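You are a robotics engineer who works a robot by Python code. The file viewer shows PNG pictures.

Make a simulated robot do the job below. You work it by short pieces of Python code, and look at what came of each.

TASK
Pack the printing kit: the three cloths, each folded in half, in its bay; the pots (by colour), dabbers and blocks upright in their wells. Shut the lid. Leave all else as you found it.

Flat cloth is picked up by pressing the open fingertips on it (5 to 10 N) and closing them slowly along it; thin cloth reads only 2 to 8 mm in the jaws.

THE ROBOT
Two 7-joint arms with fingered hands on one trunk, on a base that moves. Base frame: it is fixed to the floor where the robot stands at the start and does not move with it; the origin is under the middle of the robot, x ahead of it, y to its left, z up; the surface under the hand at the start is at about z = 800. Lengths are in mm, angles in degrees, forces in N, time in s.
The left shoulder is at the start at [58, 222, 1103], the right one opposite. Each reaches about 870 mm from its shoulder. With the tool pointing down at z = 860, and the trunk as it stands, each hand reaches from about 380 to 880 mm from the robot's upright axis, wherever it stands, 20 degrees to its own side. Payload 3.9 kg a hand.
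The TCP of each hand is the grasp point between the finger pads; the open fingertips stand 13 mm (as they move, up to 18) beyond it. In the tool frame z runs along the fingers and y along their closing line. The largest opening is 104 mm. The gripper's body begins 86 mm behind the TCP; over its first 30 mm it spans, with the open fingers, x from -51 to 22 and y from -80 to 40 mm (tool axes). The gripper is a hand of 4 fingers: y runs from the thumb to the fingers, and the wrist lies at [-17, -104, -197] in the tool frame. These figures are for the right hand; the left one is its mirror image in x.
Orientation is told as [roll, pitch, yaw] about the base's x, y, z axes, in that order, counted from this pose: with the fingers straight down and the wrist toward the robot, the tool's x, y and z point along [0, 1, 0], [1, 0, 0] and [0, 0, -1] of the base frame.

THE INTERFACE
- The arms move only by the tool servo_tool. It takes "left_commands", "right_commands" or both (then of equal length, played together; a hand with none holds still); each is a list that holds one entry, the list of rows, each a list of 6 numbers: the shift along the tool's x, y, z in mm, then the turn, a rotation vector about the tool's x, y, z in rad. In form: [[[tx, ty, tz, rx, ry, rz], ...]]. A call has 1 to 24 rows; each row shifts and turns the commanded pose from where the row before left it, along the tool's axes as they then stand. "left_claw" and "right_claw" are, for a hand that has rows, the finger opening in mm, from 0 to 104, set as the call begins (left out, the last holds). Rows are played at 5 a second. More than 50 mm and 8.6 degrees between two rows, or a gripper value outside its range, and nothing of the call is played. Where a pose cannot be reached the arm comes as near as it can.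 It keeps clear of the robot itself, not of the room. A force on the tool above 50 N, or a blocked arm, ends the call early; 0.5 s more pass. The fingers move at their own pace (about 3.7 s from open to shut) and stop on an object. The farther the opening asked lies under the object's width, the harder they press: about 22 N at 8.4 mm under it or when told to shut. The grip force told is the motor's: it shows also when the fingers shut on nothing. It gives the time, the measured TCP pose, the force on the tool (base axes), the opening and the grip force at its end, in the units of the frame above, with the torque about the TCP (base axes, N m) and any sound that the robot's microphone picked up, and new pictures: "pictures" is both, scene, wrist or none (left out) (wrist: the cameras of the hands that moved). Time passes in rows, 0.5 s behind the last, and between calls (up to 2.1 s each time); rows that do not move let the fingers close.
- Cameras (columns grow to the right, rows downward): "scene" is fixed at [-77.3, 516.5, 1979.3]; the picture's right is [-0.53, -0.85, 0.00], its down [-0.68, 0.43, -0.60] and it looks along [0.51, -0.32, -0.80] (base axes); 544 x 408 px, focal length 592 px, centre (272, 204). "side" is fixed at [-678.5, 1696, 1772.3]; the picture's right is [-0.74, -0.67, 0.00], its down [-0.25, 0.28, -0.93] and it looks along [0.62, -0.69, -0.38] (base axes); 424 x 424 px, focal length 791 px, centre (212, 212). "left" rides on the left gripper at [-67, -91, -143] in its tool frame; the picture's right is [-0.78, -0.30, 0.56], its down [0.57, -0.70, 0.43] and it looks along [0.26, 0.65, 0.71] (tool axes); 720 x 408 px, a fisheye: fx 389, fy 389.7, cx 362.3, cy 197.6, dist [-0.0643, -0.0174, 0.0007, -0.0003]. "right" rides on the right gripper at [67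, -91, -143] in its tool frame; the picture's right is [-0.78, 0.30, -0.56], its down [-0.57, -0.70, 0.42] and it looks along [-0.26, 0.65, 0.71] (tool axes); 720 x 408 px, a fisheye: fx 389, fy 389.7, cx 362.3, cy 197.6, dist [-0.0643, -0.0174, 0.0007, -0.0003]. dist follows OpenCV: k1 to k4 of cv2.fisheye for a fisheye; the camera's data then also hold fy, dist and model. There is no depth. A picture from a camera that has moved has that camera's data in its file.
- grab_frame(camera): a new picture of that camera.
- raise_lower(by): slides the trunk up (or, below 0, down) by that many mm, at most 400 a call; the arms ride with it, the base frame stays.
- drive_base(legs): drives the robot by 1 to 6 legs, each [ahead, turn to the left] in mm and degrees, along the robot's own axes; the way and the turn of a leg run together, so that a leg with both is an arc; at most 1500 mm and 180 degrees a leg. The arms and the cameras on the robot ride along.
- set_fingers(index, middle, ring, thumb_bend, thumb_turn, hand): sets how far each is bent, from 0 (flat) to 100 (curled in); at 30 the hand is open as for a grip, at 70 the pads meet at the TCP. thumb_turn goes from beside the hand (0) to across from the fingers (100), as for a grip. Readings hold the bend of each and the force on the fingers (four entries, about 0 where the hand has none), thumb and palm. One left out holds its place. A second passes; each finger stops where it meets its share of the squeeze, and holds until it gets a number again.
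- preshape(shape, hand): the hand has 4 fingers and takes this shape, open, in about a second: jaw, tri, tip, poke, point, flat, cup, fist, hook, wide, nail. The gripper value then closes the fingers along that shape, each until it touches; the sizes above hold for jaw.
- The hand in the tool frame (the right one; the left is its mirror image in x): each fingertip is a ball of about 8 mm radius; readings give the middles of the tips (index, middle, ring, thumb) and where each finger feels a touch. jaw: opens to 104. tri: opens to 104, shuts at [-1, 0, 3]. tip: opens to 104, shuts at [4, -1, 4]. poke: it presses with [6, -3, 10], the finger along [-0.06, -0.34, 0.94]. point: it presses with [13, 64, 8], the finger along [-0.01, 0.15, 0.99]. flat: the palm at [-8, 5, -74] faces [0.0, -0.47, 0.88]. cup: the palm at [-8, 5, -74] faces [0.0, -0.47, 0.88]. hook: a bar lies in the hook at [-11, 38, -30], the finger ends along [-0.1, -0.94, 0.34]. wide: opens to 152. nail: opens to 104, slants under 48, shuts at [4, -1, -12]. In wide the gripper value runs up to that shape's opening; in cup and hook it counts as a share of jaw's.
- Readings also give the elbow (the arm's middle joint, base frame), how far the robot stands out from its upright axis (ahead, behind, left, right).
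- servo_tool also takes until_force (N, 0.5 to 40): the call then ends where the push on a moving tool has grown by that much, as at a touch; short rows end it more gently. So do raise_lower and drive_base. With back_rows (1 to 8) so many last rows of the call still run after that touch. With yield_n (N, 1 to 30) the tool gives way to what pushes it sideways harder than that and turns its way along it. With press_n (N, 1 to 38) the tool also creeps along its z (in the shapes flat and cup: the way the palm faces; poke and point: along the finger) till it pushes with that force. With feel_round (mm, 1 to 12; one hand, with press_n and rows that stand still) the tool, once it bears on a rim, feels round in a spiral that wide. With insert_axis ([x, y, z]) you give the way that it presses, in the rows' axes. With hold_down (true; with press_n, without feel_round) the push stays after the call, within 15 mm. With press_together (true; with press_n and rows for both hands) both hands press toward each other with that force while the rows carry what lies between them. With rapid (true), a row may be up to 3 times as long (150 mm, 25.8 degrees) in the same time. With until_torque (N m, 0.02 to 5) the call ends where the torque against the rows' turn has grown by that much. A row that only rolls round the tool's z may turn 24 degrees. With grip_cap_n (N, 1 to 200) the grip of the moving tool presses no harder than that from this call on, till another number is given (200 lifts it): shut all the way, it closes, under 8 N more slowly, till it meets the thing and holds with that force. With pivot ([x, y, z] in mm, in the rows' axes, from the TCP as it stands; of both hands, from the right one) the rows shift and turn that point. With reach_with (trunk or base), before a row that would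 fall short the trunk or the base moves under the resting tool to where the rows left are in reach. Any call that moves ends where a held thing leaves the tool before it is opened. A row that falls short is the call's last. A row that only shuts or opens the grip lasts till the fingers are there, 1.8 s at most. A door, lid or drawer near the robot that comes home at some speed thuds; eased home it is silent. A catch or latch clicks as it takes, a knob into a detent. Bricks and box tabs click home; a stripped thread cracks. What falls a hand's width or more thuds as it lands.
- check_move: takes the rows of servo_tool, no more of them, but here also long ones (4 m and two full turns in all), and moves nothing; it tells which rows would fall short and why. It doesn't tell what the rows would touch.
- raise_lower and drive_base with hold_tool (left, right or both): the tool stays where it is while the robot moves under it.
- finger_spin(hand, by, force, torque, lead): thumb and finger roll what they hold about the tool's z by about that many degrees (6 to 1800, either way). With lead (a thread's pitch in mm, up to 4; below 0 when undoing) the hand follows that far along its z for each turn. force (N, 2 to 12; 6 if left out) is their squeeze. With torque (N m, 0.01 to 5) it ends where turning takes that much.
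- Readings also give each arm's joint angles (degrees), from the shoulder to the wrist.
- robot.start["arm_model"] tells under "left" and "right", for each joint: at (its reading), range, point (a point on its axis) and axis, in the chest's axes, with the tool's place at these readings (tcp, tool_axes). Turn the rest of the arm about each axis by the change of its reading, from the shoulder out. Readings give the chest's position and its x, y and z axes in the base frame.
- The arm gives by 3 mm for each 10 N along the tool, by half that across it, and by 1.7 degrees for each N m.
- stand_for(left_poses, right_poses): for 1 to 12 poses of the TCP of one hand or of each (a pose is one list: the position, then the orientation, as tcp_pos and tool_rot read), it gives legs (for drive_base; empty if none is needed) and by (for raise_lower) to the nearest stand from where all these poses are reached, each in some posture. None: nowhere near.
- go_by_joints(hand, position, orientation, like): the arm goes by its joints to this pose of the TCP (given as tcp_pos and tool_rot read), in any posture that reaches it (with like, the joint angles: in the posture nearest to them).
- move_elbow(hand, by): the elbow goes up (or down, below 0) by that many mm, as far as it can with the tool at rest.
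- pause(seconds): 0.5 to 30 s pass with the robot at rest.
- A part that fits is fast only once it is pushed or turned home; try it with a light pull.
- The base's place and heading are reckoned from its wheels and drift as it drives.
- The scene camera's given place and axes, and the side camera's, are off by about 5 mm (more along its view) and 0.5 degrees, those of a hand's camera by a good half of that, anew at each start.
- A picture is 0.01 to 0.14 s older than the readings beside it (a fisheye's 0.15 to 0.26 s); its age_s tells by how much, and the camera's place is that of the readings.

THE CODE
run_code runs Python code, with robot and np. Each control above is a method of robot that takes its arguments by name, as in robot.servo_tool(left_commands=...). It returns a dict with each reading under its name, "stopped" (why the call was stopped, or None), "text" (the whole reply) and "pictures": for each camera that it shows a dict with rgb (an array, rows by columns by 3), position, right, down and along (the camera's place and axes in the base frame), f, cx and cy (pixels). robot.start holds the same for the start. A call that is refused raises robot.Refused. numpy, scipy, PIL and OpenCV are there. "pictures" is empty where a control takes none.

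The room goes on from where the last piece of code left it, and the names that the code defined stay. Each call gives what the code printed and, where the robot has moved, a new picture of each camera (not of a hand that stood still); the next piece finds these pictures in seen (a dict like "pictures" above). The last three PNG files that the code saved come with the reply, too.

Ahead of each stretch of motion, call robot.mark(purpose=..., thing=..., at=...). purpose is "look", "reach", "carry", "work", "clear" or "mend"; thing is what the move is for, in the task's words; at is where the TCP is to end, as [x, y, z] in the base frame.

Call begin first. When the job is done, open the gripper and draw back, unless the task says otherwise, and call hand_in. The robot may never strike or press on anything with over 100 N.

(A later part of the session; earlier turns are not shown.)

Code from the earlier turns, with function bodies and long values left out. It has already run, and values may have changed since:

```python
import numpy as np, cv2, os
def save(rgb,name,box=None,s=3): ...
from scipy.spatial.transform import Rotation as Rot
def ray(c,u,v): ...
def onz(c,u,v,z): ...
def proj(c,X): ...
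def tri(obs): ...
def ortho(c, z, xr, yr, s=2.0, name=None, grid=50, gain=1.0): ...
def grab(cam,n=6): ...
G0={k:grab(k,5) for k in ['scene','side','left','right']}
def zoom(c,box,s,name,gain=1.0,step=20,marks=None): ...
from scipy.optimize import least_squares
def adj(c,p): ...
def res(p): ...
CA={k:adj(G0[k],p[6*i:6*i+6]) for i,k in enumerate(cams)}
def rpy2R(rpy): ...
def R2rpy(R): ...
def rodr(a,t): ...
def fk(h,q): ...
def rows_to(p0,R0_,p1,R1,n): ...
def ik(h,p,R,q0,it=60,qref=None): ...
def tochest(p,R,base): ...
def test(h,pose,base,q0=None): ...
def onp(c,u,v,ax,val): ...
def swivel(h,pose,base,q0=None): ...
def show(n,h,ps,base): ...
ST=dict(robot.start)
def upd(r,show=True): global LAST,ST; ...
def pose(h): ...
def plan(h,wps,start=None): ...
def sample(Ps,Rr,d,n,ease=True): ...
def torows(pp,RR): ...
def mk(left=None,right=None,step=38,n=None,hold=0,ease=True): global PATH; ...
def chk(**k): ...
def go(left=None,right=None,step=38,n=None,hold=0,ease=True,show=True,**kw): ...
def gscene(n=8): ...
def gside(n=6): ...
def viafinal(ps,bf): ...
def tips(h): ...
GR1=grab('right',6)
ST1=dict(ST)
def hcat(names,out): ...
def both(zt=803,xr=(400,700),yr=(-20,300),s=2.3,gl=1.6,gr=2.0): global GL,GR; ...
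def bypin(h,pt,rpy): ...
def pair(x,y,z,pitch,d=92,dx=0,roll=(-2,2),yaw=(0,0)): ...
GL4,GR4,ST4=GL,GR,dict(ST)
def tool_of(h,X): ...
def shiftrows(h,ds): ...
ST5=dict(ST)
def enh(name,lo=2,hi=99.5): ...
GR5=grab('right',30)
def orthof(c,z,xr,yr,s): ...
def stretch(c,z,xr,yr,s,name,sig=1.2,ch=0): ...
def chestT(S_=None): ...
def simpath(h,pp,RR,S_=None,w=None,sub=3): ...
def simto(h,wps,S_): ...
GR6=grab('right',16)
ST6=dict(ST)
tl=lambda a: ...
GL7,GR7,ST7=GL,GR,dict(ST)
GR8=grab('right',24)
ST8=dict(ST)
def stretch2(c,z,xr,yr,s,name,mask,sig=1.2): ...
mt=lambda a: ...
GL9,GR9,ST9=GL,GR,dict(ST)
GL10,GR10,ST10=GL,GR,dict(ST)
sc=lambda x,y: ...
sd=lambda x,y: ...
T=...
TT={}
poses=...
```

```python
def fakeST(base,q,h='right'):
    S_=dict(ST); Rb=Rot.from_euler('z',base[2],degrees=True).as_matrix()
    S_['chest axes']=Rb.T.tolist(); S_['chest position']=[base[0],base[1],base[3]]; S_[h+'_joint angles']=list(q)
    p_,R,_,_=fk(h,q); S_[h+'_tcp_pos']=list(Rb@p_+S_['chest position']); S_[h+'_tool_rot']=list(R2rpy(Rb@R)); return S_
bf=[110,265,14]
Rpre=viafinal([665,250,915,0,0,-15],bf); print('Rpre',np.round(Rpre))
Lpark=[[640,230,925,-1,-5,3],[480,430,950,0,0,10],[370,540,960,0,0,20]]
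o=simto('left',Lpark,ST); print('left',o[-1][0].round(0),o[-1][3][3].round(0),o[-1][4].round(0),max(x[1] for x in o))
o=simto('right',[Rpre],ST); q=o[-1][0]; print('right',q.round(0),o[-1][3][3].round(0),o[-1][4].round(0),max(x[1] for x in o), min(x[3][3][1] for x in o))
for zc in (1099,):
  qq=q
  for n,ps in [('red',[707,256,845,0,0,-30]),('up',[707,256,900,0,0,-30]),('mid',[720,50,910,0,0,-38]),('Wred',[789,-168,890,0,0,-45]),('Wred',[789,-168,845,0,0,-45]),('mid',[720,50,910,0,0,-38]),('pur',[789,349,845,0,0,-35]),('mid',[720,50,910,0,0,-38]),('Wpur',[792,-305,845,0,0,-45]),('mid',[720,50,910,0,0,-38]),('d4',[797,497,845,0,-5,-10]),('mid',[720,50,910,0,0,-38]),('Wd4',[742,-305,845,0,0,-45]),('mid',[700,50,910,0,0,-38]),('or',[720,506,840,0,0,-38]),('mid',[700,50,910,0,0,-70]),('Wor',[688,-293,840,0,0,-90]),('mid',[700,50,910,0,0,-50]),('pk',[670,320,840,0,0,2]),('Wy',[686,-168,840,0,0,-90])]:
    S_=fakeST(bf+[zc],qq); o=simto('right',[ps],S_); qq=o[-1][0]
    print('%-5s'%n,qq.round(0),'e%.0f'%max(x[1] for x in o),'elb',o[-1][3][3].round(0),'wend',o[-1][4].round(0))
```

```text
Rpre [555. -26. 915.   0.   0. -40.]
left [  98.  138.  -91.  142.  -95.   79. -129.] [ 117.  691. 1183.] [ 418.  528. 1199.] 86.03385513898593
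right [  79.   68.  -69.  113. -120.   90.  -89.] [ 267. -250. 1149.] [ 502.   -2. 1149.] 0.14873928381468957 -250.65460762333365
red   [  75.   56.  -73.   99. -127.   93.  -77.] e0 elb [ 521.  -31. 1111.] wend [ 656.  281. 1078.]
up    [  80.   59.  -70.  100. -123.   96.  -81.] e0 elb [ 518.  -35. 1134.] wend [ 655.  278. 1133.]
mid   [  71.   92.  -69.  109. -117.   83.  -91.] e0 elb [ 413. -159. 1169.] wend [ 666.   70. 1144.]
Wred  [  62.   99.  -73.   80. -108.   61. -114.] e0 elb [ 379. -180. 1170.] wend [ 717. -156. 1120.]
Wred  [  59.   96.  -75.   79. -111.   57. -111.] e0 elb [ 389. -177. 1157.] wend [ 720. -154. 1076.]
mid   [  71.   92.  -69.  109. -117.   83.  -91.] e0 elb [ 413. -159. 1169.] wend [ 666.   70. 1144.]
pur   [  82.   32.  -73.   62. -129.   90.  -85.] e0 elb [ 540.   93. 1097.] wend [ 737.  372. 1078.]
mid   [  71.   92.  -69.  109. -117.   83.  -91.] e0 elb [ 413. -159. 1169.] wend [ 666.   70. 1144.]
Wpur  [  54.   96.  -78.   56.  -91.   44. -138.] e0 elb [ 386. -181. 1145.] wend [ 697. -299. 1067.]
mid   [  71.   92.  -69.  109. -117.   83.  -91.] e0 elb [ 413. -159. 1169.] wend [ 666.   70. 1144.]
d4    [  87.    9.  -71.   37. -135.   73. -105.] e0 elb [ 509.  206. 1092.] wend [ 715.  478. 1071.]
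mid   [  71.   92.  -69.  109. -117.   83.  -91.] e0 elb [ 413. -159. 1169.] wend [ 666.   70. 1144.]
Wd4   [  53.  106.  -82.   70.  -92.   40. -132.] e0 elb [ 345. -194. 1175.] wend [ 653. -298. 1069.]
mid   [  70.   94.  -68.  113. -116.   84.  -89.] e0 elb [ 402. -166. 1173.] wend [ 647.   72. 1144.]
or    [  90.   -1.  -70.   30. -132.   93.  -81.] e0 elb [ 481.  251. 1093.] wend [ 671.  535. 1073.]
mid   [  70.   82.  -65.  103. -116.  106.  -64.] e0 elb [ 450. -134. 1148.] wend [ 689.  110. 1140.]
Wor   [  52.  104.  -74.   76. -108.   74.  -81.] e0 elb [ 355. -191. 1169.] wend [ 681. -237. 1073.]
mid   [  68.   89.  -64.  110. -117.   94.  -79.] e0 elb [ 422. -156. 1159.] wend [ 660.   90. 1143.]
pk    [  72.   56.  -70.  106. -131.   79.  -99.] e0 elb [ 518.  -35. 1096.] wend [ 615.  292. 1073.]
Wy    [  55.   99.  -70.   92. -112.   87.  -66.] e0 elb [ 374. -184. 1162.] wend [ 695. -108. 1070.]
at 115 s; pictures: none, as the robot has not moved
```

```python
k=dict(left=[[650,220,925,-1,-5,2],[555,490,930,0,0,6]],right=[[670,-60,912,1,-5,-18],Rpre],step=40)
ok=chk(**k)
for h in('left','right'):
    o=simpath(h,*PATH[h]); print(h,o[-1][0].round(0),o[-1][3][3].round(0),'maxz wend',max(x[4][2] for x in o).round(0))
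if ok:
    robot.mark(purpose='clear',thing='cream cloth',at=[555,490,930])
    r=go(**k)
    robot.mark(purpose='reach',thing='red pot',at=[665,250,915])
    r=upd(robot.preshape(shape='tri',hand='right'),False); print(ST['right_fingertips'],ST['right_bend'])
    r=upd(robot.drive_base(legs=[[15,52],[42,0],[14,-27]]))
```

```text
check: ['every row is in reach']
left [  56.  127.  -62.  130.  -97.   46. -129.] [ 184.  679. 1241.] maxz wend 1158.0
right [  79.   68.  -69.  113. -120.   90.  -89.] [ 267. -250. 1149.] maxz wend 1149.0
t 117.7 stopped: None base [57.2, 220.7, -10.8] chest z 1100.1 out [580.0, 240.0, 550.0, 490.0]
  left [555.0, 490.0, 928.1] [-0.3, -0.1, 6.1] F [0.3, 0.2, -0.1] w 21.8 gf 0.0 
      q [54.7, 126.8, -61.2, 130.1, -97.5, 45.4, -128.1] elb [183.9, 678.0, 1242.8]
  right [555.0, -26.5, 914.6] [0.1, -0.1, -39.5] F [0.1, -0.4, -0.1] w 21.0 gf 0.0 
      q [78.6, 67.8, -68.3, 113.5, -120.5, 89.9, -89.0] elb [264.8, -251.0, 1148.2]
  >> left joints allow a turn about the tool's z of: [20.0, -330.0] | right joints allow a turn about the tool's z of: [290.0, -60.0]
[[11.8, 59.0, 2.6], [-10.9, 56.5, 5.2], [-30.5, -7.0, -50.5], [1.3, -57.8, 1.0]] [30.0, 32.0, 93.0, 38.0, 98.0]
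t 123.9 stopped: None base [116.0, 257.1, 14.6] chest z 1100.3 out [600.0, 240.0, 550.0, 490.0]
  left [446.2, 716.2, 927.7] [-0.2, -0.1, 31.8] F [-0.1, 0.2, 0.2] w 21.8 gf 0.0 
      q [54.6, 126.7, -61.1, 130.1, -97.6, 45.4, -128.0] elb [30.9, 725.9, 1243.0]
  right [669.1, 250.4, 914.5] [0.1, 0.1, -13.8] F [-0.1, 0.0, 0.1] w 96.6 gf 0.0 
      q [78.6, 67.8, -68.3, 113.4, -120.4, 89.9, -89.1] elb [505.9, -76.9, 1147.8]
at 124 s; pictures: scene, right, left, side
```

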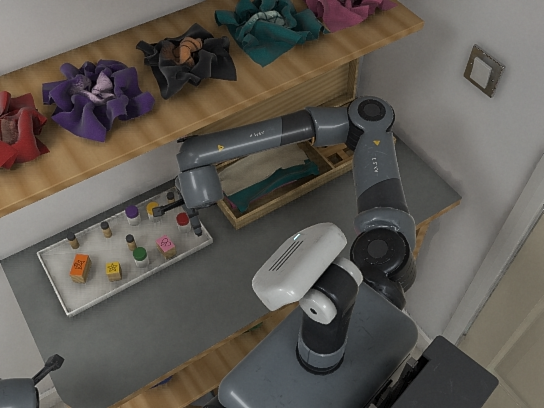

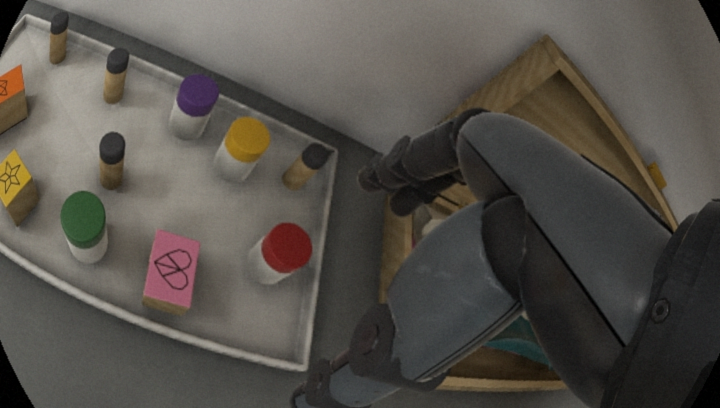

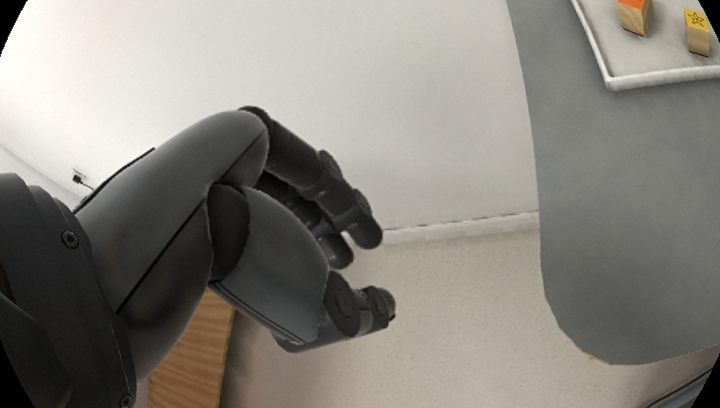

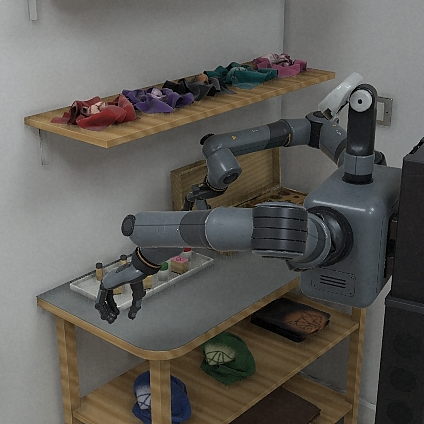

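```python
from scipy.ndimage import map_coordinates
GR11=grab('right',10);ST11=dict(ST)
def toolcam(c,S_,h='right'):
    p_=np.array(S_[h+'_tcp_pos']);R=rpy2R(S_[h+'_tool_rot']); d=dict(c)
    d['position']=R.T@(np.array(c['position'])-p_)
    for k_ in('right','down','along'): d[k_]=R.T@np.array(c[k_])
    return d
sets=[(G0['right'],robot.start),(GR1,ST1),(GR5,ST5),(GR6,ST6),(GR8,ST8),(GR9,ST9),(GR10,ST10),(GR11,ST11),(GR4,ST4),(GR7,ST7)]
TC=[toolcam(c,S_) for c,S_ in sets]
for t in TC[:4]: print(t['position'],np.round(t['right'],4).tolist(),np.round(t['along'],4).tolist())
def fitcirc(c,uv0,r0,a0,a1):
    g=np.asarray(c['rgb'],float); pts=[]
    for a in np.radians(np.linspace(a0,a1,25)):
        rr=np.arange(r0-7,r0+7,.1); x=uv0[0]+rr*np.cos(a);y=uv0[1]+rr*np.sin(a)
        pr=np.stack([map_coordinates(g[...,i],[y,x],order=3) for i in range(3)],1)
        d=np.linalg.norm(np.gradient(cv2.GaussianBlur(pr,(1,0),sigmaX=.01,sigmaY=4),axis=0),axis=1); i=np.argmax(d); pts.append((x[i],y[i]))
    pts=np.array(pts); s=least_squares(lambda p:np.r_[np.hypot(*(pts-p[:2]).T)-p[2],(p[2]-r0)*1.0],[*uv0,r0],loss='soft_l1',f_scale=.3)
    return s.x,np.median(np.abs(s.fun))
TIPS=[]
for (c,S_),t in zip(sets,TC):
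    for j,(a0,a1) in((0,(60,215)),(1,(70,180))):
        X=np.array(S_['right_fingertips'][j]); uv=proj(t,X); r0=389*8/np.linalg.norm(X-t['position'])
        if j==1 and S_['right_grip_width']<15: continue
        f,e=fitcirc(c,uv+[-2,2],r0,a0,a1); print(j,X,uv,f[:2]-uv,'r',round(f[2],1),round(r0,1),round(e,2)); TIPS.append((X,f,e))
ortho(GR11,852,(620,850),(200,560),4,'a.png',gain=1.5,grid=20)
```

```text
[  66.6  -91.2 -142.8] [-0.7747, 0.297, -0.5581] [-0.2658, 0.6481, 0.7137]
[  66.8  -90.8 -142.6] [-0.7752, 0.2959, -0.5581] [-0.2666, 0.6477, 0.7137]
[  66.6  -91.  -142.8] [-0.7751, 0.297, -0.5576] [-0.2657, 0.6476, 0.7141]
[  66.2  -90.9 -142.5] [-0.7751, 0.297, -0.5578] [-0.2656, 0.6478, 0.714]
0 [11.3 58.4  3.4] [372.6 177.2] [-1.8  1.6] r 13.2 14.4 0.17
1 [-11.3  59.8   4.4] [402.3 199.4] [-0.1  3.5] r 13.0 13.8 0.11
0 [ 9.4 30.1  4.7] [358.5 217.9] [-1.8  4.9] r 14.2 15.6 0.21
1 [-11.4  30.2   4. ] [390.  239.2] [-1.5  4.7] r 14.8 15.1 0.2
0 [ 7.6 18.9  4.1] [355.1 235.9] [-3.1  4.2] r 14.8 16.1 0.35
1 [-11.   18.9   3.5] [384.3 255.3] [-1.9  5.7] r 14.8 15.7 0.29
0 [ 9.1 30.2  3.7] [359.7 216.5] [-3.3  6.3] r 14.1 15.7 0.18
1 [-11.6  29.8   4.1] [389.6 239.4] [-0.8  4.1] r 15.0 15.2 0.14
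0 [ 8.8 20.7  3.8] [354.4 231.4] [-1.7  6. ] r 14.7 16.1 0.2
1 [-11.8  21.6   4.5] [385.5 252.4] [-1.1  4.9] r 15.9 15.5 0.41
0 [ 8.5 28.6  4.2] [359.4 220.3] [-2.4  4.2] r 14.7 15.7 0.11
1 [-11.3  28.9   4. ] [389.1 240.7] [-0.9  4.9] r 15.0 15.2 0.23
0 [ 8.6 18.   3.5] [353.1 235.1] [-1.   6.4] r 14.9 16.3 0.17
1 [-10.9  17.3   3.8] [382.5 257.3] [-4.4  9.6] r 12.2 15.7 0.81
0 [11.8 59.   2.6] [373.  175.7] [-1.9  2.7] r 12.8 14.4 0.23
1 [-11.2  59.    4. ] [402.3 200.5] [0.7 1.9] r 13.7 13.9 0.14
0 [7.4 0.1 2.8] [345.7 265.6] [-7.3  6.9] r 11.3 17.1 0.43
0 [6.7 3.1 3.8] [346.5 261.8] [-4.9  5.1] r 12.1 16.9 0.39
at 132 s; pictures: a.png
```

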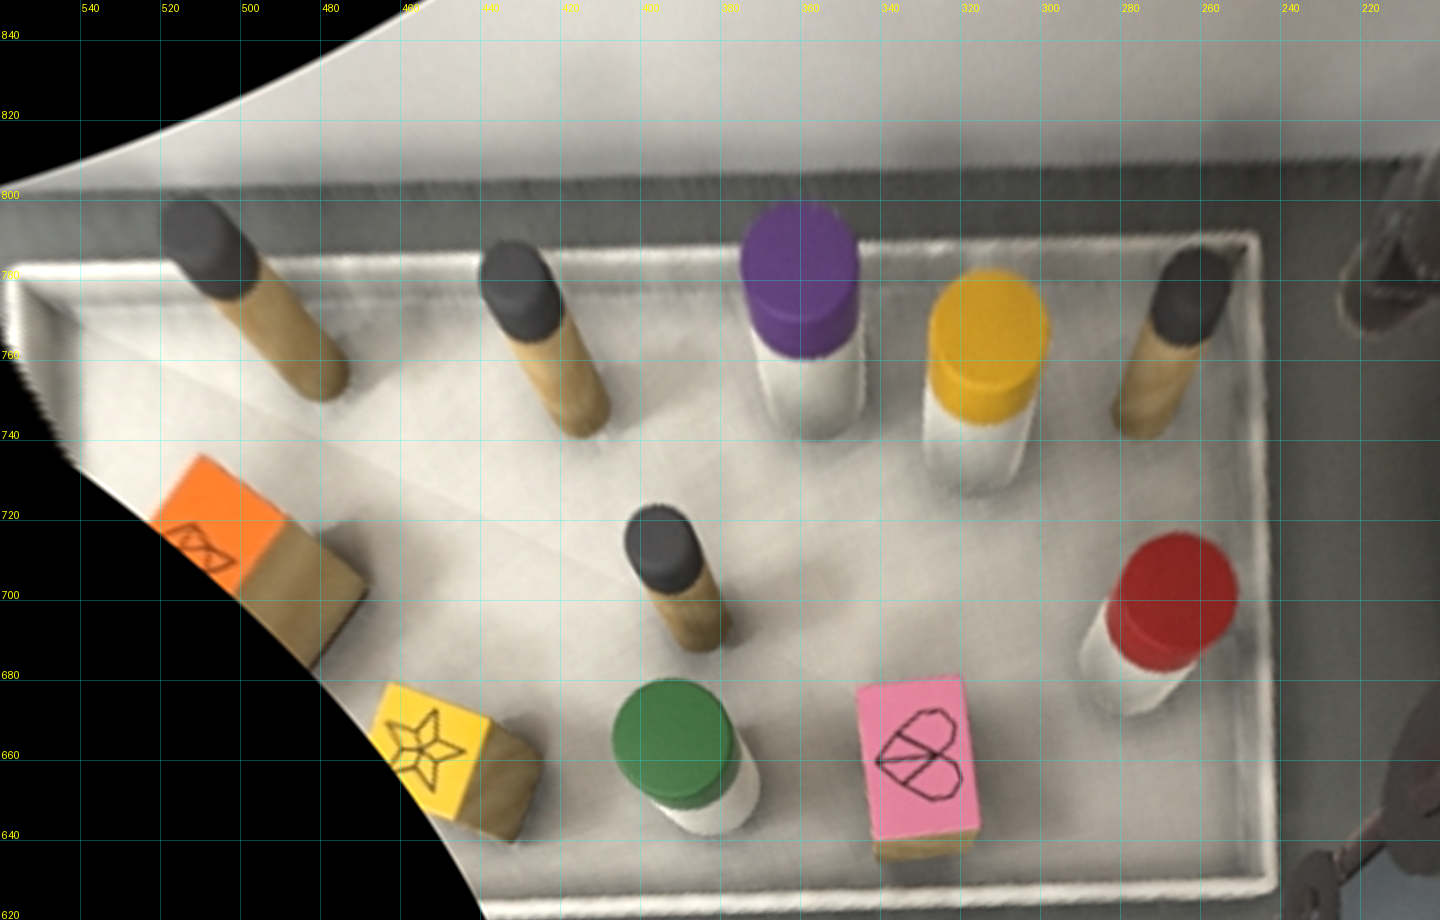

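```python
from scipy.spatial import ConvexHull
DU,DV=-1.4,3.7
def cr(c):
    c=dict(c); r_,d_,a_=[np.array(c[k_]) for k_ in('right','down','along')]
    w=(DV/389.)*r_-(DU/389.)*d_
    R=Rot.from_rotvec(w).as_matrix()
    c['right'],c['down'],c['along']=R@r_,R@d_,R@a_; return c
_t=TC[1];_X=np.array([9.4,30.1,4.7]); print(proj(cr(_t),_X)-proj(_t,_X))
def circ(cx,cy,z,r,n=72):
    a=np.linspace(0,2*np.pi,n,endpoint=False); return np.c_[cx+r*np.cos(a),cy+r*np.sin(a),np.full(n,z)]
def sd_hull(P2,pts):
    H=ConvexHull(P2); return (pts@H.equations[:,:2].T+H.equations[:,2]).max(1)
def chroma(rgb):
    s=rgb.sum(-1,keepdims=True)+12; return (rgb+4)/s
def edgepts(c,P2,mode='chroma',win=4.,n=70):
    H=ConvexHull(P2); V=P2[H.vertices]; V=np.vstack([V,V[:1]]); s=np.r_[0,np.cumsum(np.linalg.norm(np.diff(V,axis=0),axis=1))]
    t=np.linspace(0,s[-1],n,endpoint=False); f=lambda t:np.c_[np.interp(t%s[-1],s,V[:,0]),np.interp(t%s[-1],s,V[:,1])]
    Q=f(t); Tn=f(t+1)-f(t-1); Tn/=np.linalg.norm(Tn,axis=1)[:,None]; N=np.c_[Tn[:,1],-Tn[:,0]]
    g=np.asarray(c['rgb'],float); rr=np.arange(-win,win+.01,.2); out=[];W=[]
    for q,nn in zip(Q,N):
        xy=q+np.outer(rr,nn); pr=np.stack([map_coordinates(g[...,i],[xy[:,1],xy[:,0]],order=1,mode='nearest') for i in range(3)],1)
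        pr=cv2.GaussianBlur(pr,(1,0),sigmaX=.01,sigmaY=2.5); d=np.linalg.norm(np.gradient(pr,axis=0),axis=1); i=np.argmax(d)
        if 1<i<len(rr)-2 and 2<xy[i,0]<717 and 2<xy[i,1]<405:
            m=slice(max(0,i-4),i+5); w=np.maximum(d[m]-.6*d[i],0); out.append(q+nn*(rr[m]@w/w.sum())); W.append(d[i])
    return np.array(out),np.array(W)
def fitcap(c,xy,z1,r,h,free=False,it=4,vis=None):
    p_=np.array([*xy,r,h],float)
    mod=lambda p:proj(c,np.vstack([circ(p[0],p[1],z1,p[2]),circ(p[0],p[1],z1-p[3],p[2])]))
    for k_ in range(it):
        E,W=edgepts(c,mod(p_),win=[7,4,3,2.5,2.5][k_])
        if vis is not None: m=vis(E); E=E[m]
        if free: s=least_squares(lambda p:sd_hull(mod(p),E),p_,loss='cauchy',f_scale=.6 if k_ else 2); p_=s.x
        else: s=least_squares(lambda p:sd_hull(mod(np.r_[p,r,h]),E),p_[:2],loss='cauchy',f_scale=.6 if k_ else 2); p_[:2]=s.x
    return p_,float(np.median(np.abs(s.fun))),E
C=cr(GR11)
init={'red':(702,265),'yellow':(768,312),'purple':(785,360),'green':(665,392),'d1':(779,261),'d2':(715,395),'d3':(781,431),'d4':(792,511)}
IT={}
for n,xy in init.items():
    u,v=proj(GR11,[*xy,852]); X=onz(C,u,v,851)
    f,e,E=fitcap(C,X[:2],851,15 if n[0]!='d' else 9,10,free=True); IT[n]=f; print(n,f,round(e,2),len(E),'scene',TT[n][:2],f[:2]-TT[n][:2])
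```

```text
[-1.4  3.7]
red [705.4 264.4  14.9  13.4] 0.13 70 scene [706.9 256.4] [-1.5  8. ]
yellow [771.7 312.6  15.2  12.4] 0.1 70 scene [771.8 301.7] [-0.  10.9]
purple [789.4 360.8  15.   13.3] 0.13 70 scene [789.7 348.2] [-0.3 12.6]
green [667.7 392.2  15.1  12.5] 0.11 70 scene [673.4 381.1] [-5.7 11.2]
d1 [788.2 258.3   9.3  13.9] 0.24 70 scene [782.6 251. ] [5.5 7.3]
d2 [717.7 395.8   9.1   9.2] 0.13 70 scene [720.7 383.8] [-3.  11.9]
d3 [784.7 433.2   9.1   9.6] 0.11 70 scene [785.7 417.7] [-1.1 15.5]
d4 [796.1 514.2   9.2  10.3] 0.13 70 scene [797.8 494.1] [-1.7 20.1]
at 132 s; pictures: none, as the robot has not moved
```

```python
TT['d2'][:2]=[722,383.4]
def pnp(c,items,prior=None):
    # items: list of (model fn -> 3D pts, edge points)
    def rs(p):
        cc=adj(c,p); return np.concatenate([sd_hull(proj(cc,m),E) for m,E in items])
    s=least_squares(rs,np.zeros(6),loss='cauchy',f_scale=2.,x_scale=[1,1,1,.003,.003,.003]); return s
EP={}
for n in init:
    f,e,E=fitcap(C,IT[n][:2],851,IT[n][2],IT[n][3],free=True); EP[n]=E
# per-item rays to the cap's middle
rays={n:proj(C,[IT[n][0],IT[n][1],851-IT[n][3]/2]) for n in init}
def rs(p):
    cc=adj(C,p); return np.concatenate([proj(cc,[TT[n][0],TT[n][1],853.7-(6 if n[0]!='d' else 5)])-rays[n] for n in init]+[p[3:6]/0.01*0.7])
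s=least_squares(rs,np.zeros(6),loss='soft_l1'); print(s.x[:3],np.degrees(s.x[3:]).round(2).tolist(),s.fun.round(1))
print(C['position'])
ortho(C,806,(620,850),(200,560),4,'a.png',gain=1.5,grid=20)
zoom(C,(230,130,350,300),6,'t1.png',1.8,10);zoom(C,(40,120,160,290),6,'t2.png',1.8,10);hcat(['t1.png','t2.png'],'b.png')
```

```text
[10.  -8.2 -2.8] [-0.02, 0.87, -1.15] [ 0.5  0.2  0.5 -0.4  0.3 -1.2 -0.3 -0.1 -1.3  1.4  0.  -0.4 -0.3  0.4  0.3  0.5 -0.   1.1 -1.4]
[ 597.   336.7 1057.4]
at 132 s; pictures: a.png, b.png
```

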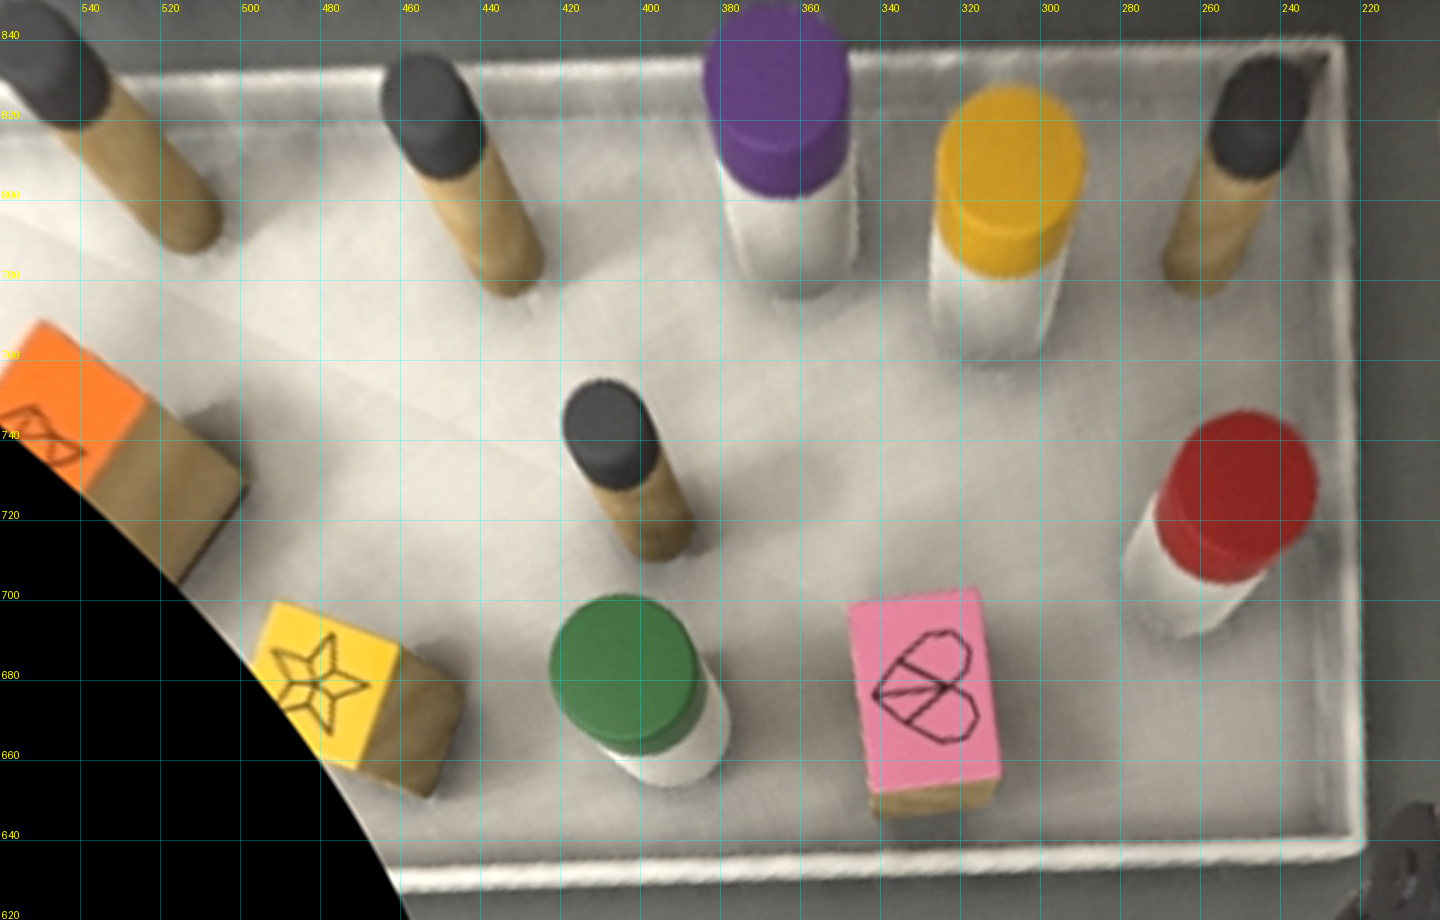

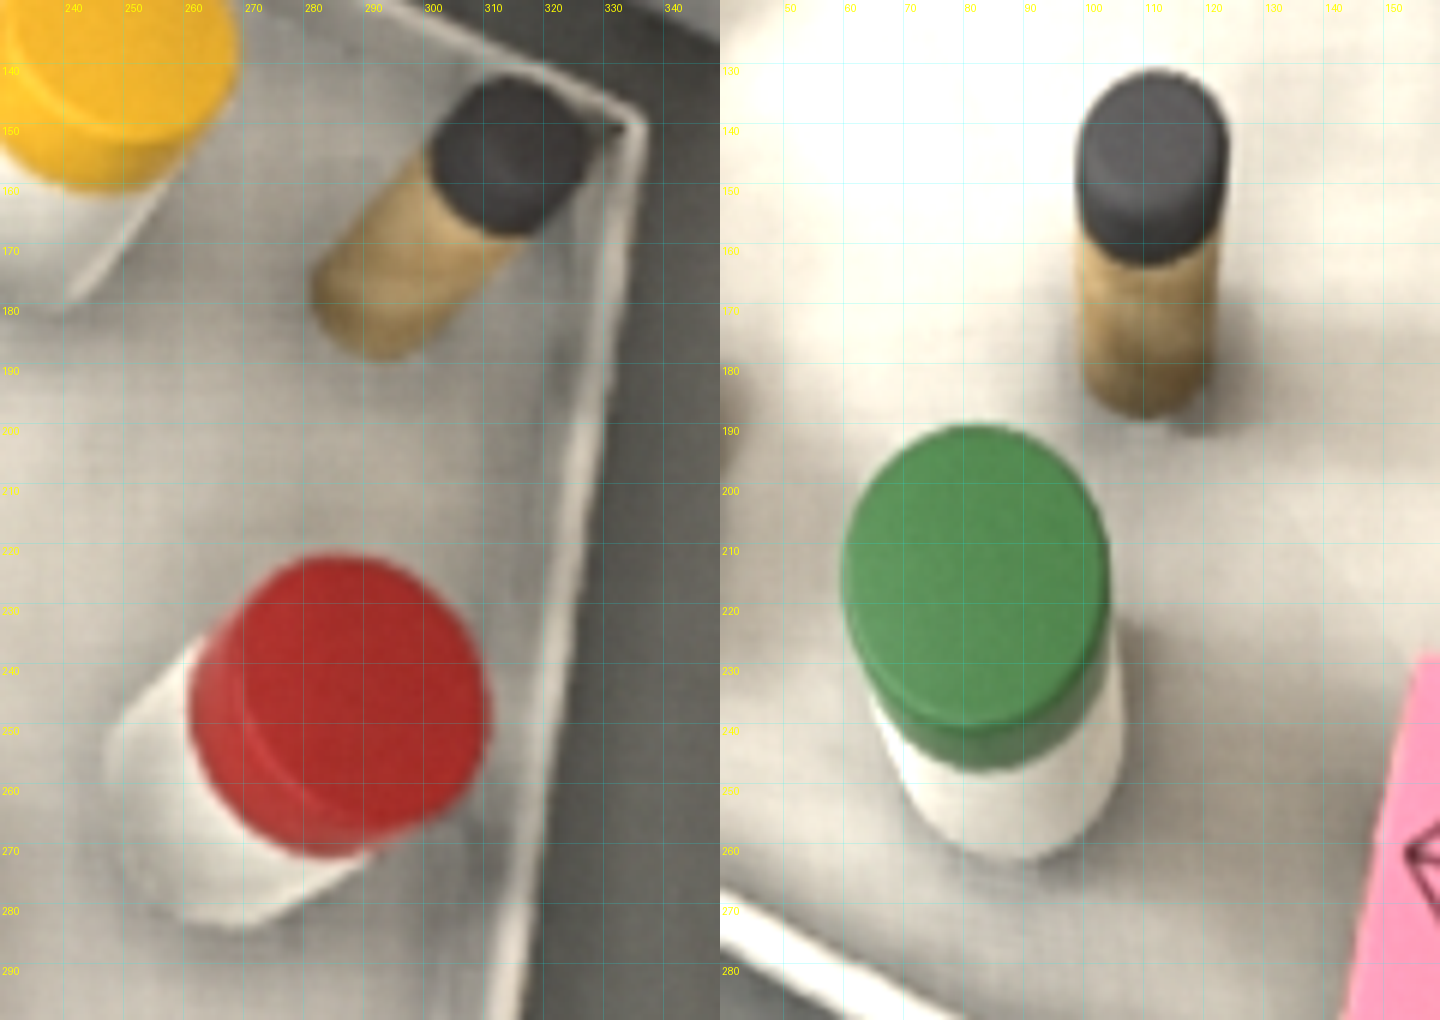

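```python
Rq=Rot.from_rotvec(s.x[3:]).as_matrix(); pos=np.array(C['position'])
def toarm(X): return Rq.T@(np.array(X)-(pos+s.x[:3]))+pos
for n in init: print(n,toarm([TT[n][0],TT[n][1],853.7]))
X=toarm([*TT['red'][:2],853.7])
robot.mark(purpose='reach',thing='red pot',at=[float(X[0]),float(X[1]),850])
k=dict(right=[[X[0],X[1],884,0,0,-45]],step=24)
if chk(**k):
    r=go(**k,right_claw=48,hold=1); print(ST['right_fingertips'])
GR12=cr(grab('right',8));ST12=dict(ST)
zoom(GR12,(200,120,480,400),4,'a.png',1.8,10,marks=[X,*tips('right')])
```

```text
red [701.3 266.7 858. ]
yellow [765.3 313.3 859. ]
purple [782.3 360.1 859.3]
green [665.3 390.6 857.6]
d1 [777.2 262.8 859.2]
d2 [713.9 394.  858.3]
d3 [777.  429.5 859.3]
d4 [787.5 506.2 859.5]
check: ['every row is in reach']
t 134.8 stopped: None base [116.0, 257.1, 14.6] chest z 1097.7 out [620.0, 240.0, 550.0, 430.0]
  left [446.1, 716.6, 927.4] [-0.2, -0.1, 31.8] F [0.1, 0.5, 0.1] w 21.8 gf 0.1 
      q [54.7, 126.9, -60.9, 130.1, -97.2, 45.6, -128.3] elb [29.9, 725.1, 1241.0]
  right [701.7, 266.8, 884.1] [-0.2, 0.0, -45.0] F [-0.6, -0.2, -0.1] w 46.4 gf 0.2 
      q [81.4, 51.3, -73.2, 93.6, -120.6, 104.7, -65.6] elb [539.0, -2.0, 1127.0]
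  >> right joints allow a turn about the tool's z of: [260.0, -90.0]
[[10.4, 31.3, 3.7], [-11.1, 32.6, 3.9], [-29.9, -6.2, -54.0], [0.6, -33.3, 2.6]]
at 135 s; pictures: scene, right, side, a.png
```

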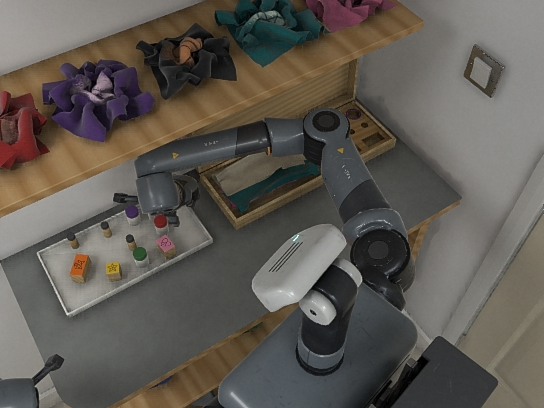

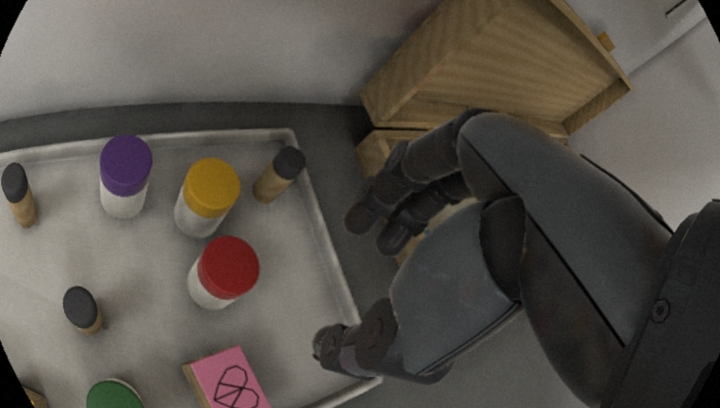

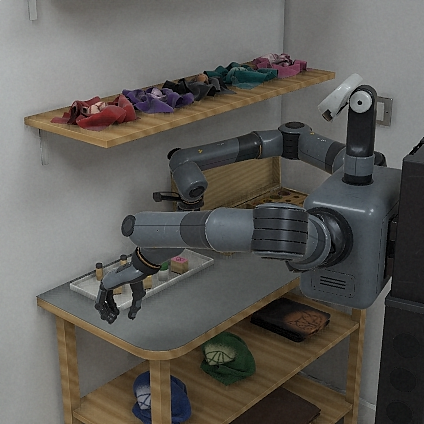

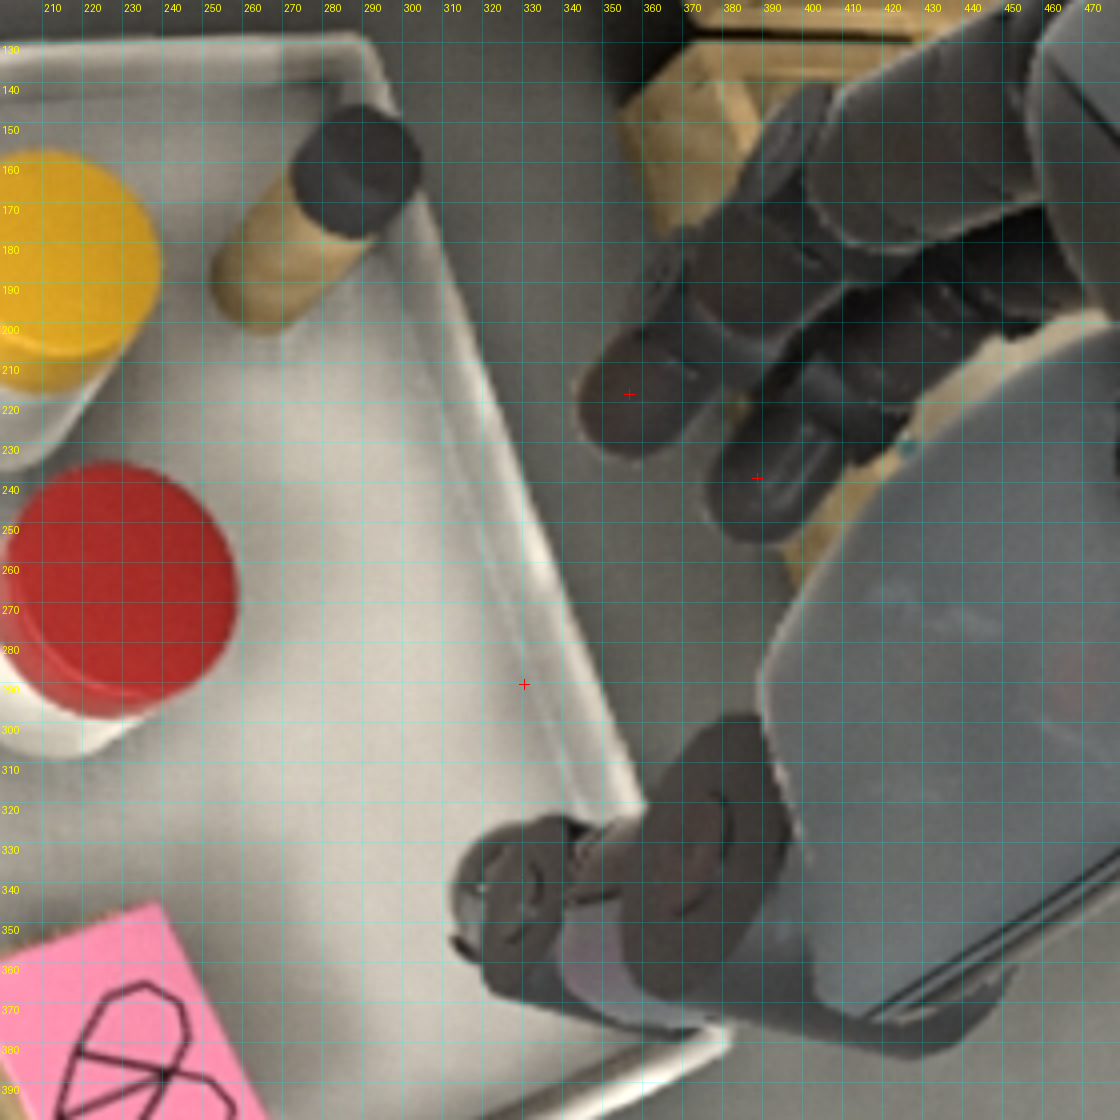

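```python
from PIL import Image
g=cr(grab('right',3))
Image.fromarray(np.clip(g['rgb'],0,255).astype(np.uint8)).resize((1440,816),Image.LANCZOS).save('r.png')
s=gscene(3)
Image.fromarray(np.clip(s['rgb'],0,255).astype(np.uint8)).resize((1088,816),Image.LANCZOS).save('s.png')
print(pose('right'))
```

```text
(array([701.7, 266.8, 884.1]), array([[ 0.7,  0.7, -0. ],
       [ 0.7, -0.7, -0. ],
       [-0. ,  0. , -1. ]]))
at 135 s; pictures: r.png, s.png
```

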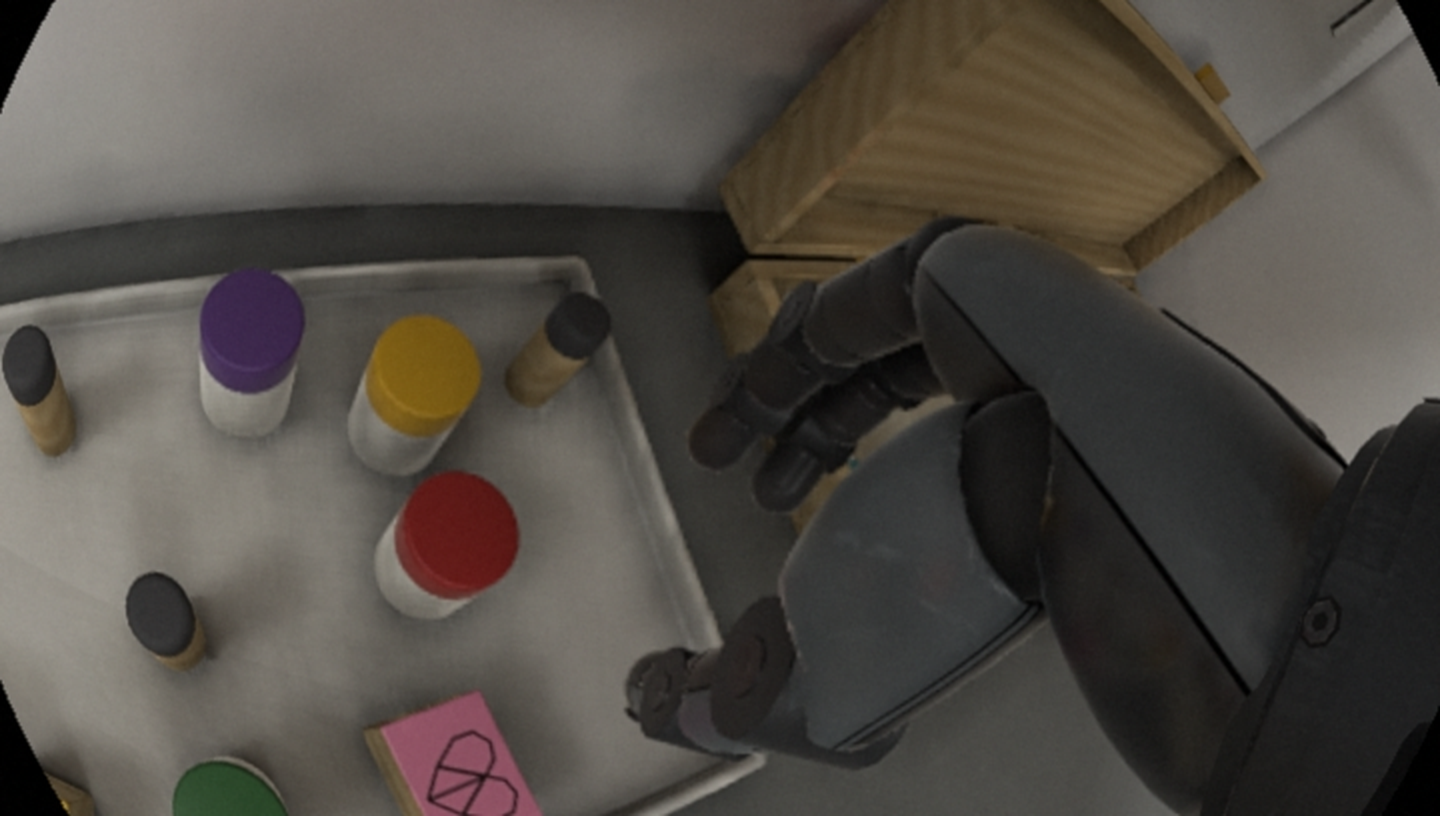

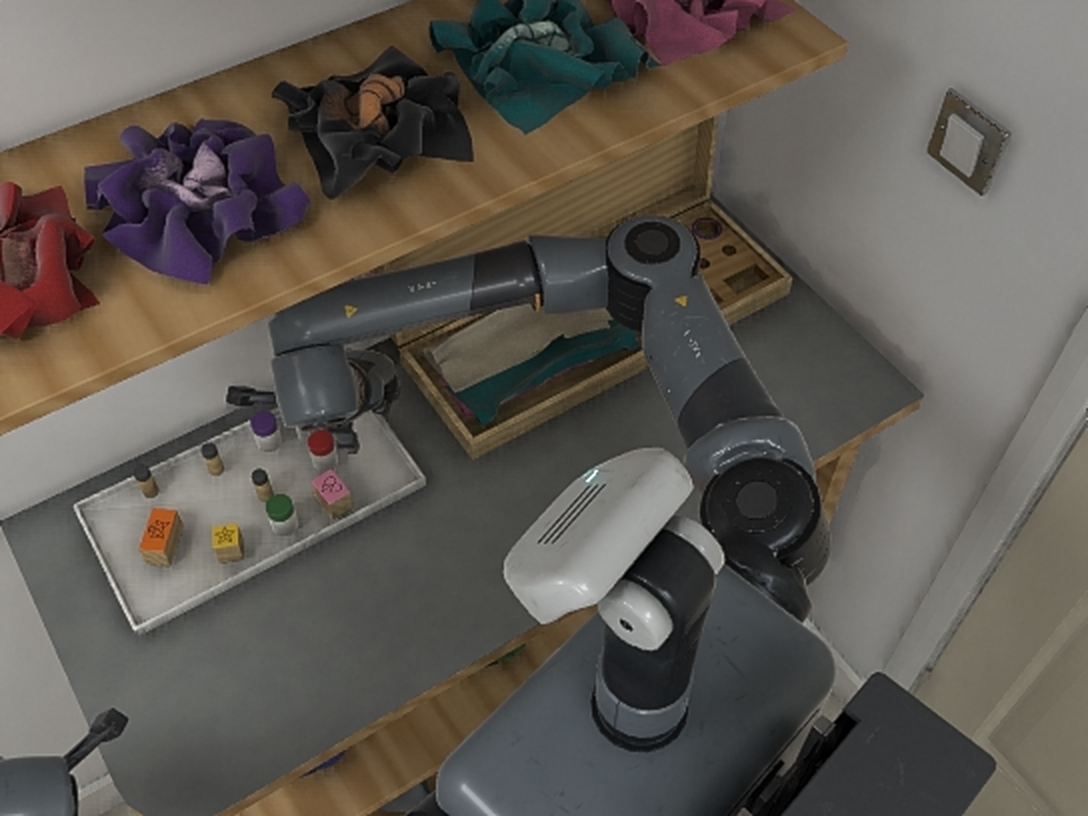

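```python
G=cr(grab('right',6))
print(IT if 'IT' in globals() else None); print(TT)
items={'yellow':((765,313),14.7,12),'purple':((782,360),14.7,12),'d1':((777,263),9,10),'d2':((714,394),9,10),'d3':((777,429),9,10)}
for z in (848,852,856,860):
    out=[]
    for k,(xy,r,h) in items.items():
        res=[]
        for c in (C,G):
            u,v=proj(c,np.array([*xy,858.])); x0=onz(c,u,v,z)[:2]
            p,e,E=fitcap(c,x0,z,r,h,free=True); res.append(np.round(np.r_[p,e],1))
        print(z,k,res)
```

```text
{'red': array([705.4, 264.4,  14.9,  13.4]), 'yellow': array([771.7, 312.6,  15.2,  12.4]), 'purple': array([789.4, 360.8,  15. ,  13.3]), 'green': array([667.7, 392.2,  15.1,  12.5]), 'd1': array([788.2, 258.3,   9.3,  13.9]), 'd2': array([717.7, 395.8,   9.1,   9.2]), 'd3': array([784.7, 433.2,   9.1,   9.6]), 'd4': array([796.1, 514.2,   9.2,  10.3])}
{'red': array([706.9, 256.4, 853.8]), 'yellow': array([771.8, 301.7, 853.9]), 'purple': array([789.7, 348.2, 853.4]), 'green': array([673.4, 381.1, 853. ]), 'd1': array([782.6, 251. , 854.7]), 'd2': array([722. , 383.4, 856.3]), 'd3': array([785.7, 417.7, 854. ]), 'd4': array([797.8, 494.1, 853.9]), 'o1': array([750. , 501.3, 845.3]), 'o2': array([733., 480., 845.]), 'o3': array([690.6, 512.1, 845.5]), 'o4': array([709.1, 533.4, 845.4]), 'y1': array([692. , 454.7, 845.7]), 'y2': array([679.9, 430.9, 846.6]), 'y3': array([651.9, 441.1, 848. ]), 'y4': array([664.4, 465.9, 846.8]), 'p1': array([689.4, 334.6, 846.1]), 'p2': array([689.2, 309.9, 847.5]), 'p3': array([649.4, 306.7, 847. ]), 'p4': array([648.7, 332.8, 846.1])}
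848 yellow [array([774.3, 312.2,  15.4,  12.6,   0.1]), array([772.7, 310.6,  15.5,  11.9,   0.1])]
848 purple [array([792.2, 361.2,  15.2,  13.5,   0.1]), array([790.7, 359.1,  15.3,  13.3,   0.1])]
848 d1 [array([787.2, 258.7,   9.3,   9.8,   0.1]), array([785.1, 256.6,   9.2,   9.8,   0.2])]
848 d2 [array([719.5, 396.6,   9.2,   9.3,   0.1]), array([718.8, 395.4,   9.2,   8.1,   0.1])]
848 d3 [array([787.4, 434.6,   9.3,   9.8,   0.1]), array([786. , 432.1,   9.3,   9.3,   0.1])]
852 yellow [array([770.9, 312.7,  15.1,  12.4,   0.1]), array([770.8, 312.1,  15.2,  11.6,   0.1])]
852 purple [array([788.5, 360.7,  15. ,  13.3,   0.1]), array([788.3, 359.5,  15. ,  13. ,   0.1])]
852 d1 [array([787.3, 258.7,   9.3,  13.8,   0.2]), array([782.9, 259.4,   9. ,   9.5,   0.2])]
852 d2 [array([717.1, 395.5,   9. ,   9.1,   0.1]), array([718.1, 395.1,   9. ,   8. ,   0.1])]
852 d3 [array([783.7, 432.7,   9.1,   9.6,   0.1]), array([783.7, 430.9,   9.1,   9.1,   0.1])]
856 yellow [array([767.5, 313.2,  14.9,  12.1,   0.1]), array([768.8, 313.6,  14.8,  11.4,   0.1])]
856 purple [array([784.8, 360.2,  14.7,  13. ,   0.1]), array([786. , 360. ,  14.7,  12.7,   0.1])]
856 d1 [array([783.5, 260.2,   9.1,  13.5,   0.2]), array([780.6, 262.1,   8.8,   9.3,   0.2])]
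856 d2 [array([714.8, 394.3,   8.9,   8.9,   0.1]), array([717.3, 394.7,   8.8,   7.8,   0.1])]
856 d3 [array([780.1, 430.8,   8.9,   9.4,   0.1]), array([781.5, 429.7,   8.9,   8.9,   0.1])]
860 yellow [array([764.1, 313.6,  14.6,  11.9,   0.1]), array([766.8, 315.1,  14.5,  11.1,   0.1])]
860 purple [array([781. , 359.8,  14.4,  12.8,   0.1]), array([783.6, 360.4,  14.3,  12.4,   0.1])]
860 d1 [array([779.8, 261.7,   8.9,  13.3,   0.2]), array([778.4, 264.8,   8.6,   9.1,   0.2])]
860 d2 [array([712.5, 393.2,   8.7,   8.8,   0.1]), array([716.7, 394.3,   8.5,  40.4,   0.1])]
860 d3 [array([776.5, 429. ,   8.7,   9.2,   0.1]), array([779.2, 428.5,   8.6,   8.7,   0.1])]
at 135 s; pictures: none, as the robot has not moved
```

```python
ZT=852.5
POS={}
for k,uv,r,h in [('red',(230,265),15,12.5),('yellow',(212,184),15,12.5),('purple',(126,160),15,12.5),('d1',(289,161),9,9.5),('d2',(80,305),9,9.5),('d3',(15,180),9,9.5)]:
    x0=onz(G,*uv,ZT)[:2]
    p,e,E=fitcap(G,x0,ZT,r,h,free=True); print(k,np.round(x0,1),np.round(p,1),round(e,2)); POS[k]=p[:2]
for k,xy in [('green',(667,392)),('d4',(795,513))]:
    r,h=(15,12.5) if k=='green' else (9,9.5)
    p,e,E=fitcap(C,xy,ZT,r,h,free=True); print(k,np.round(p,1),round(e,2)); POS[k]=p[:2]
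ortho(G,845,(620,860),(200,480),3.5,'o.png',grid=20,gain=1.5)
ortho(C,845,(620,860),(200,580),3,'o2.png',grid=20,gain=1.5)
print({k:v for k,v in ST.items() if 'right' in k})
```

```text
red [726.  314.2] [726.4 313.6  14.8  13.3] 0.13
yellow [769.7 313.2] [770.5 312.3  15.1  11.6] 0.11
purple [787.1 359.4] [788.1 359.6  15.   12.9] 0.13
d1 [781.  262.3] [782.6 259.7   9.    9.5] 0.16
d2 [718.2 394.3] [718.  395.    9.    7.9] 0.08
d3 [782.2 428.7] [783.5 430.7   9.    9.1] 0.09
green [667.2 391.8  15.   12.4] 0.11
d4 [794.7 512.9   9.1  10.3] 0.13
{'right_tcp_pos': [701.7, 266.8, 884.1], 'right_tool_rot': [-0.2, 0.0, -45.0], 'right_wrist_force': [-0.6, -0.2, -0.1], 'right_torque': [0.03, -0.09, 0.03], 'right_grip_width': 46.4, 'right_gripper_force': 0.2, 'right_shape': 'tri', 'right_bend': [52.0, 51.0, 95.0, 52.0, 100.0], 'right_finger forces': [0.0, 0.0, 0.1, 0.1, 0.1, 0.0], 'right_fingertips': [[10.4, 31.3, 3.7], [-11.1, 32.6, 3.9], [-29.9, -6.2, -54.0], [0.6, -33.3, 2.6]], 'right_joint angles': [81.4, 51.3, -73.2, 93.6, -120.6, 104.7, -65.6], 'right_elbow': [539.0, -2.0, 1127.0], "right joints allow a turn about the tool's z of": [260.0, -90.0], 'right_mean force': [-2.74, 0.26, 7.5], 'right_touch': [None, None, None, [2.6, -15.6, 14.0]]}
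at 135 s; pictures: o.png, o2.png
```

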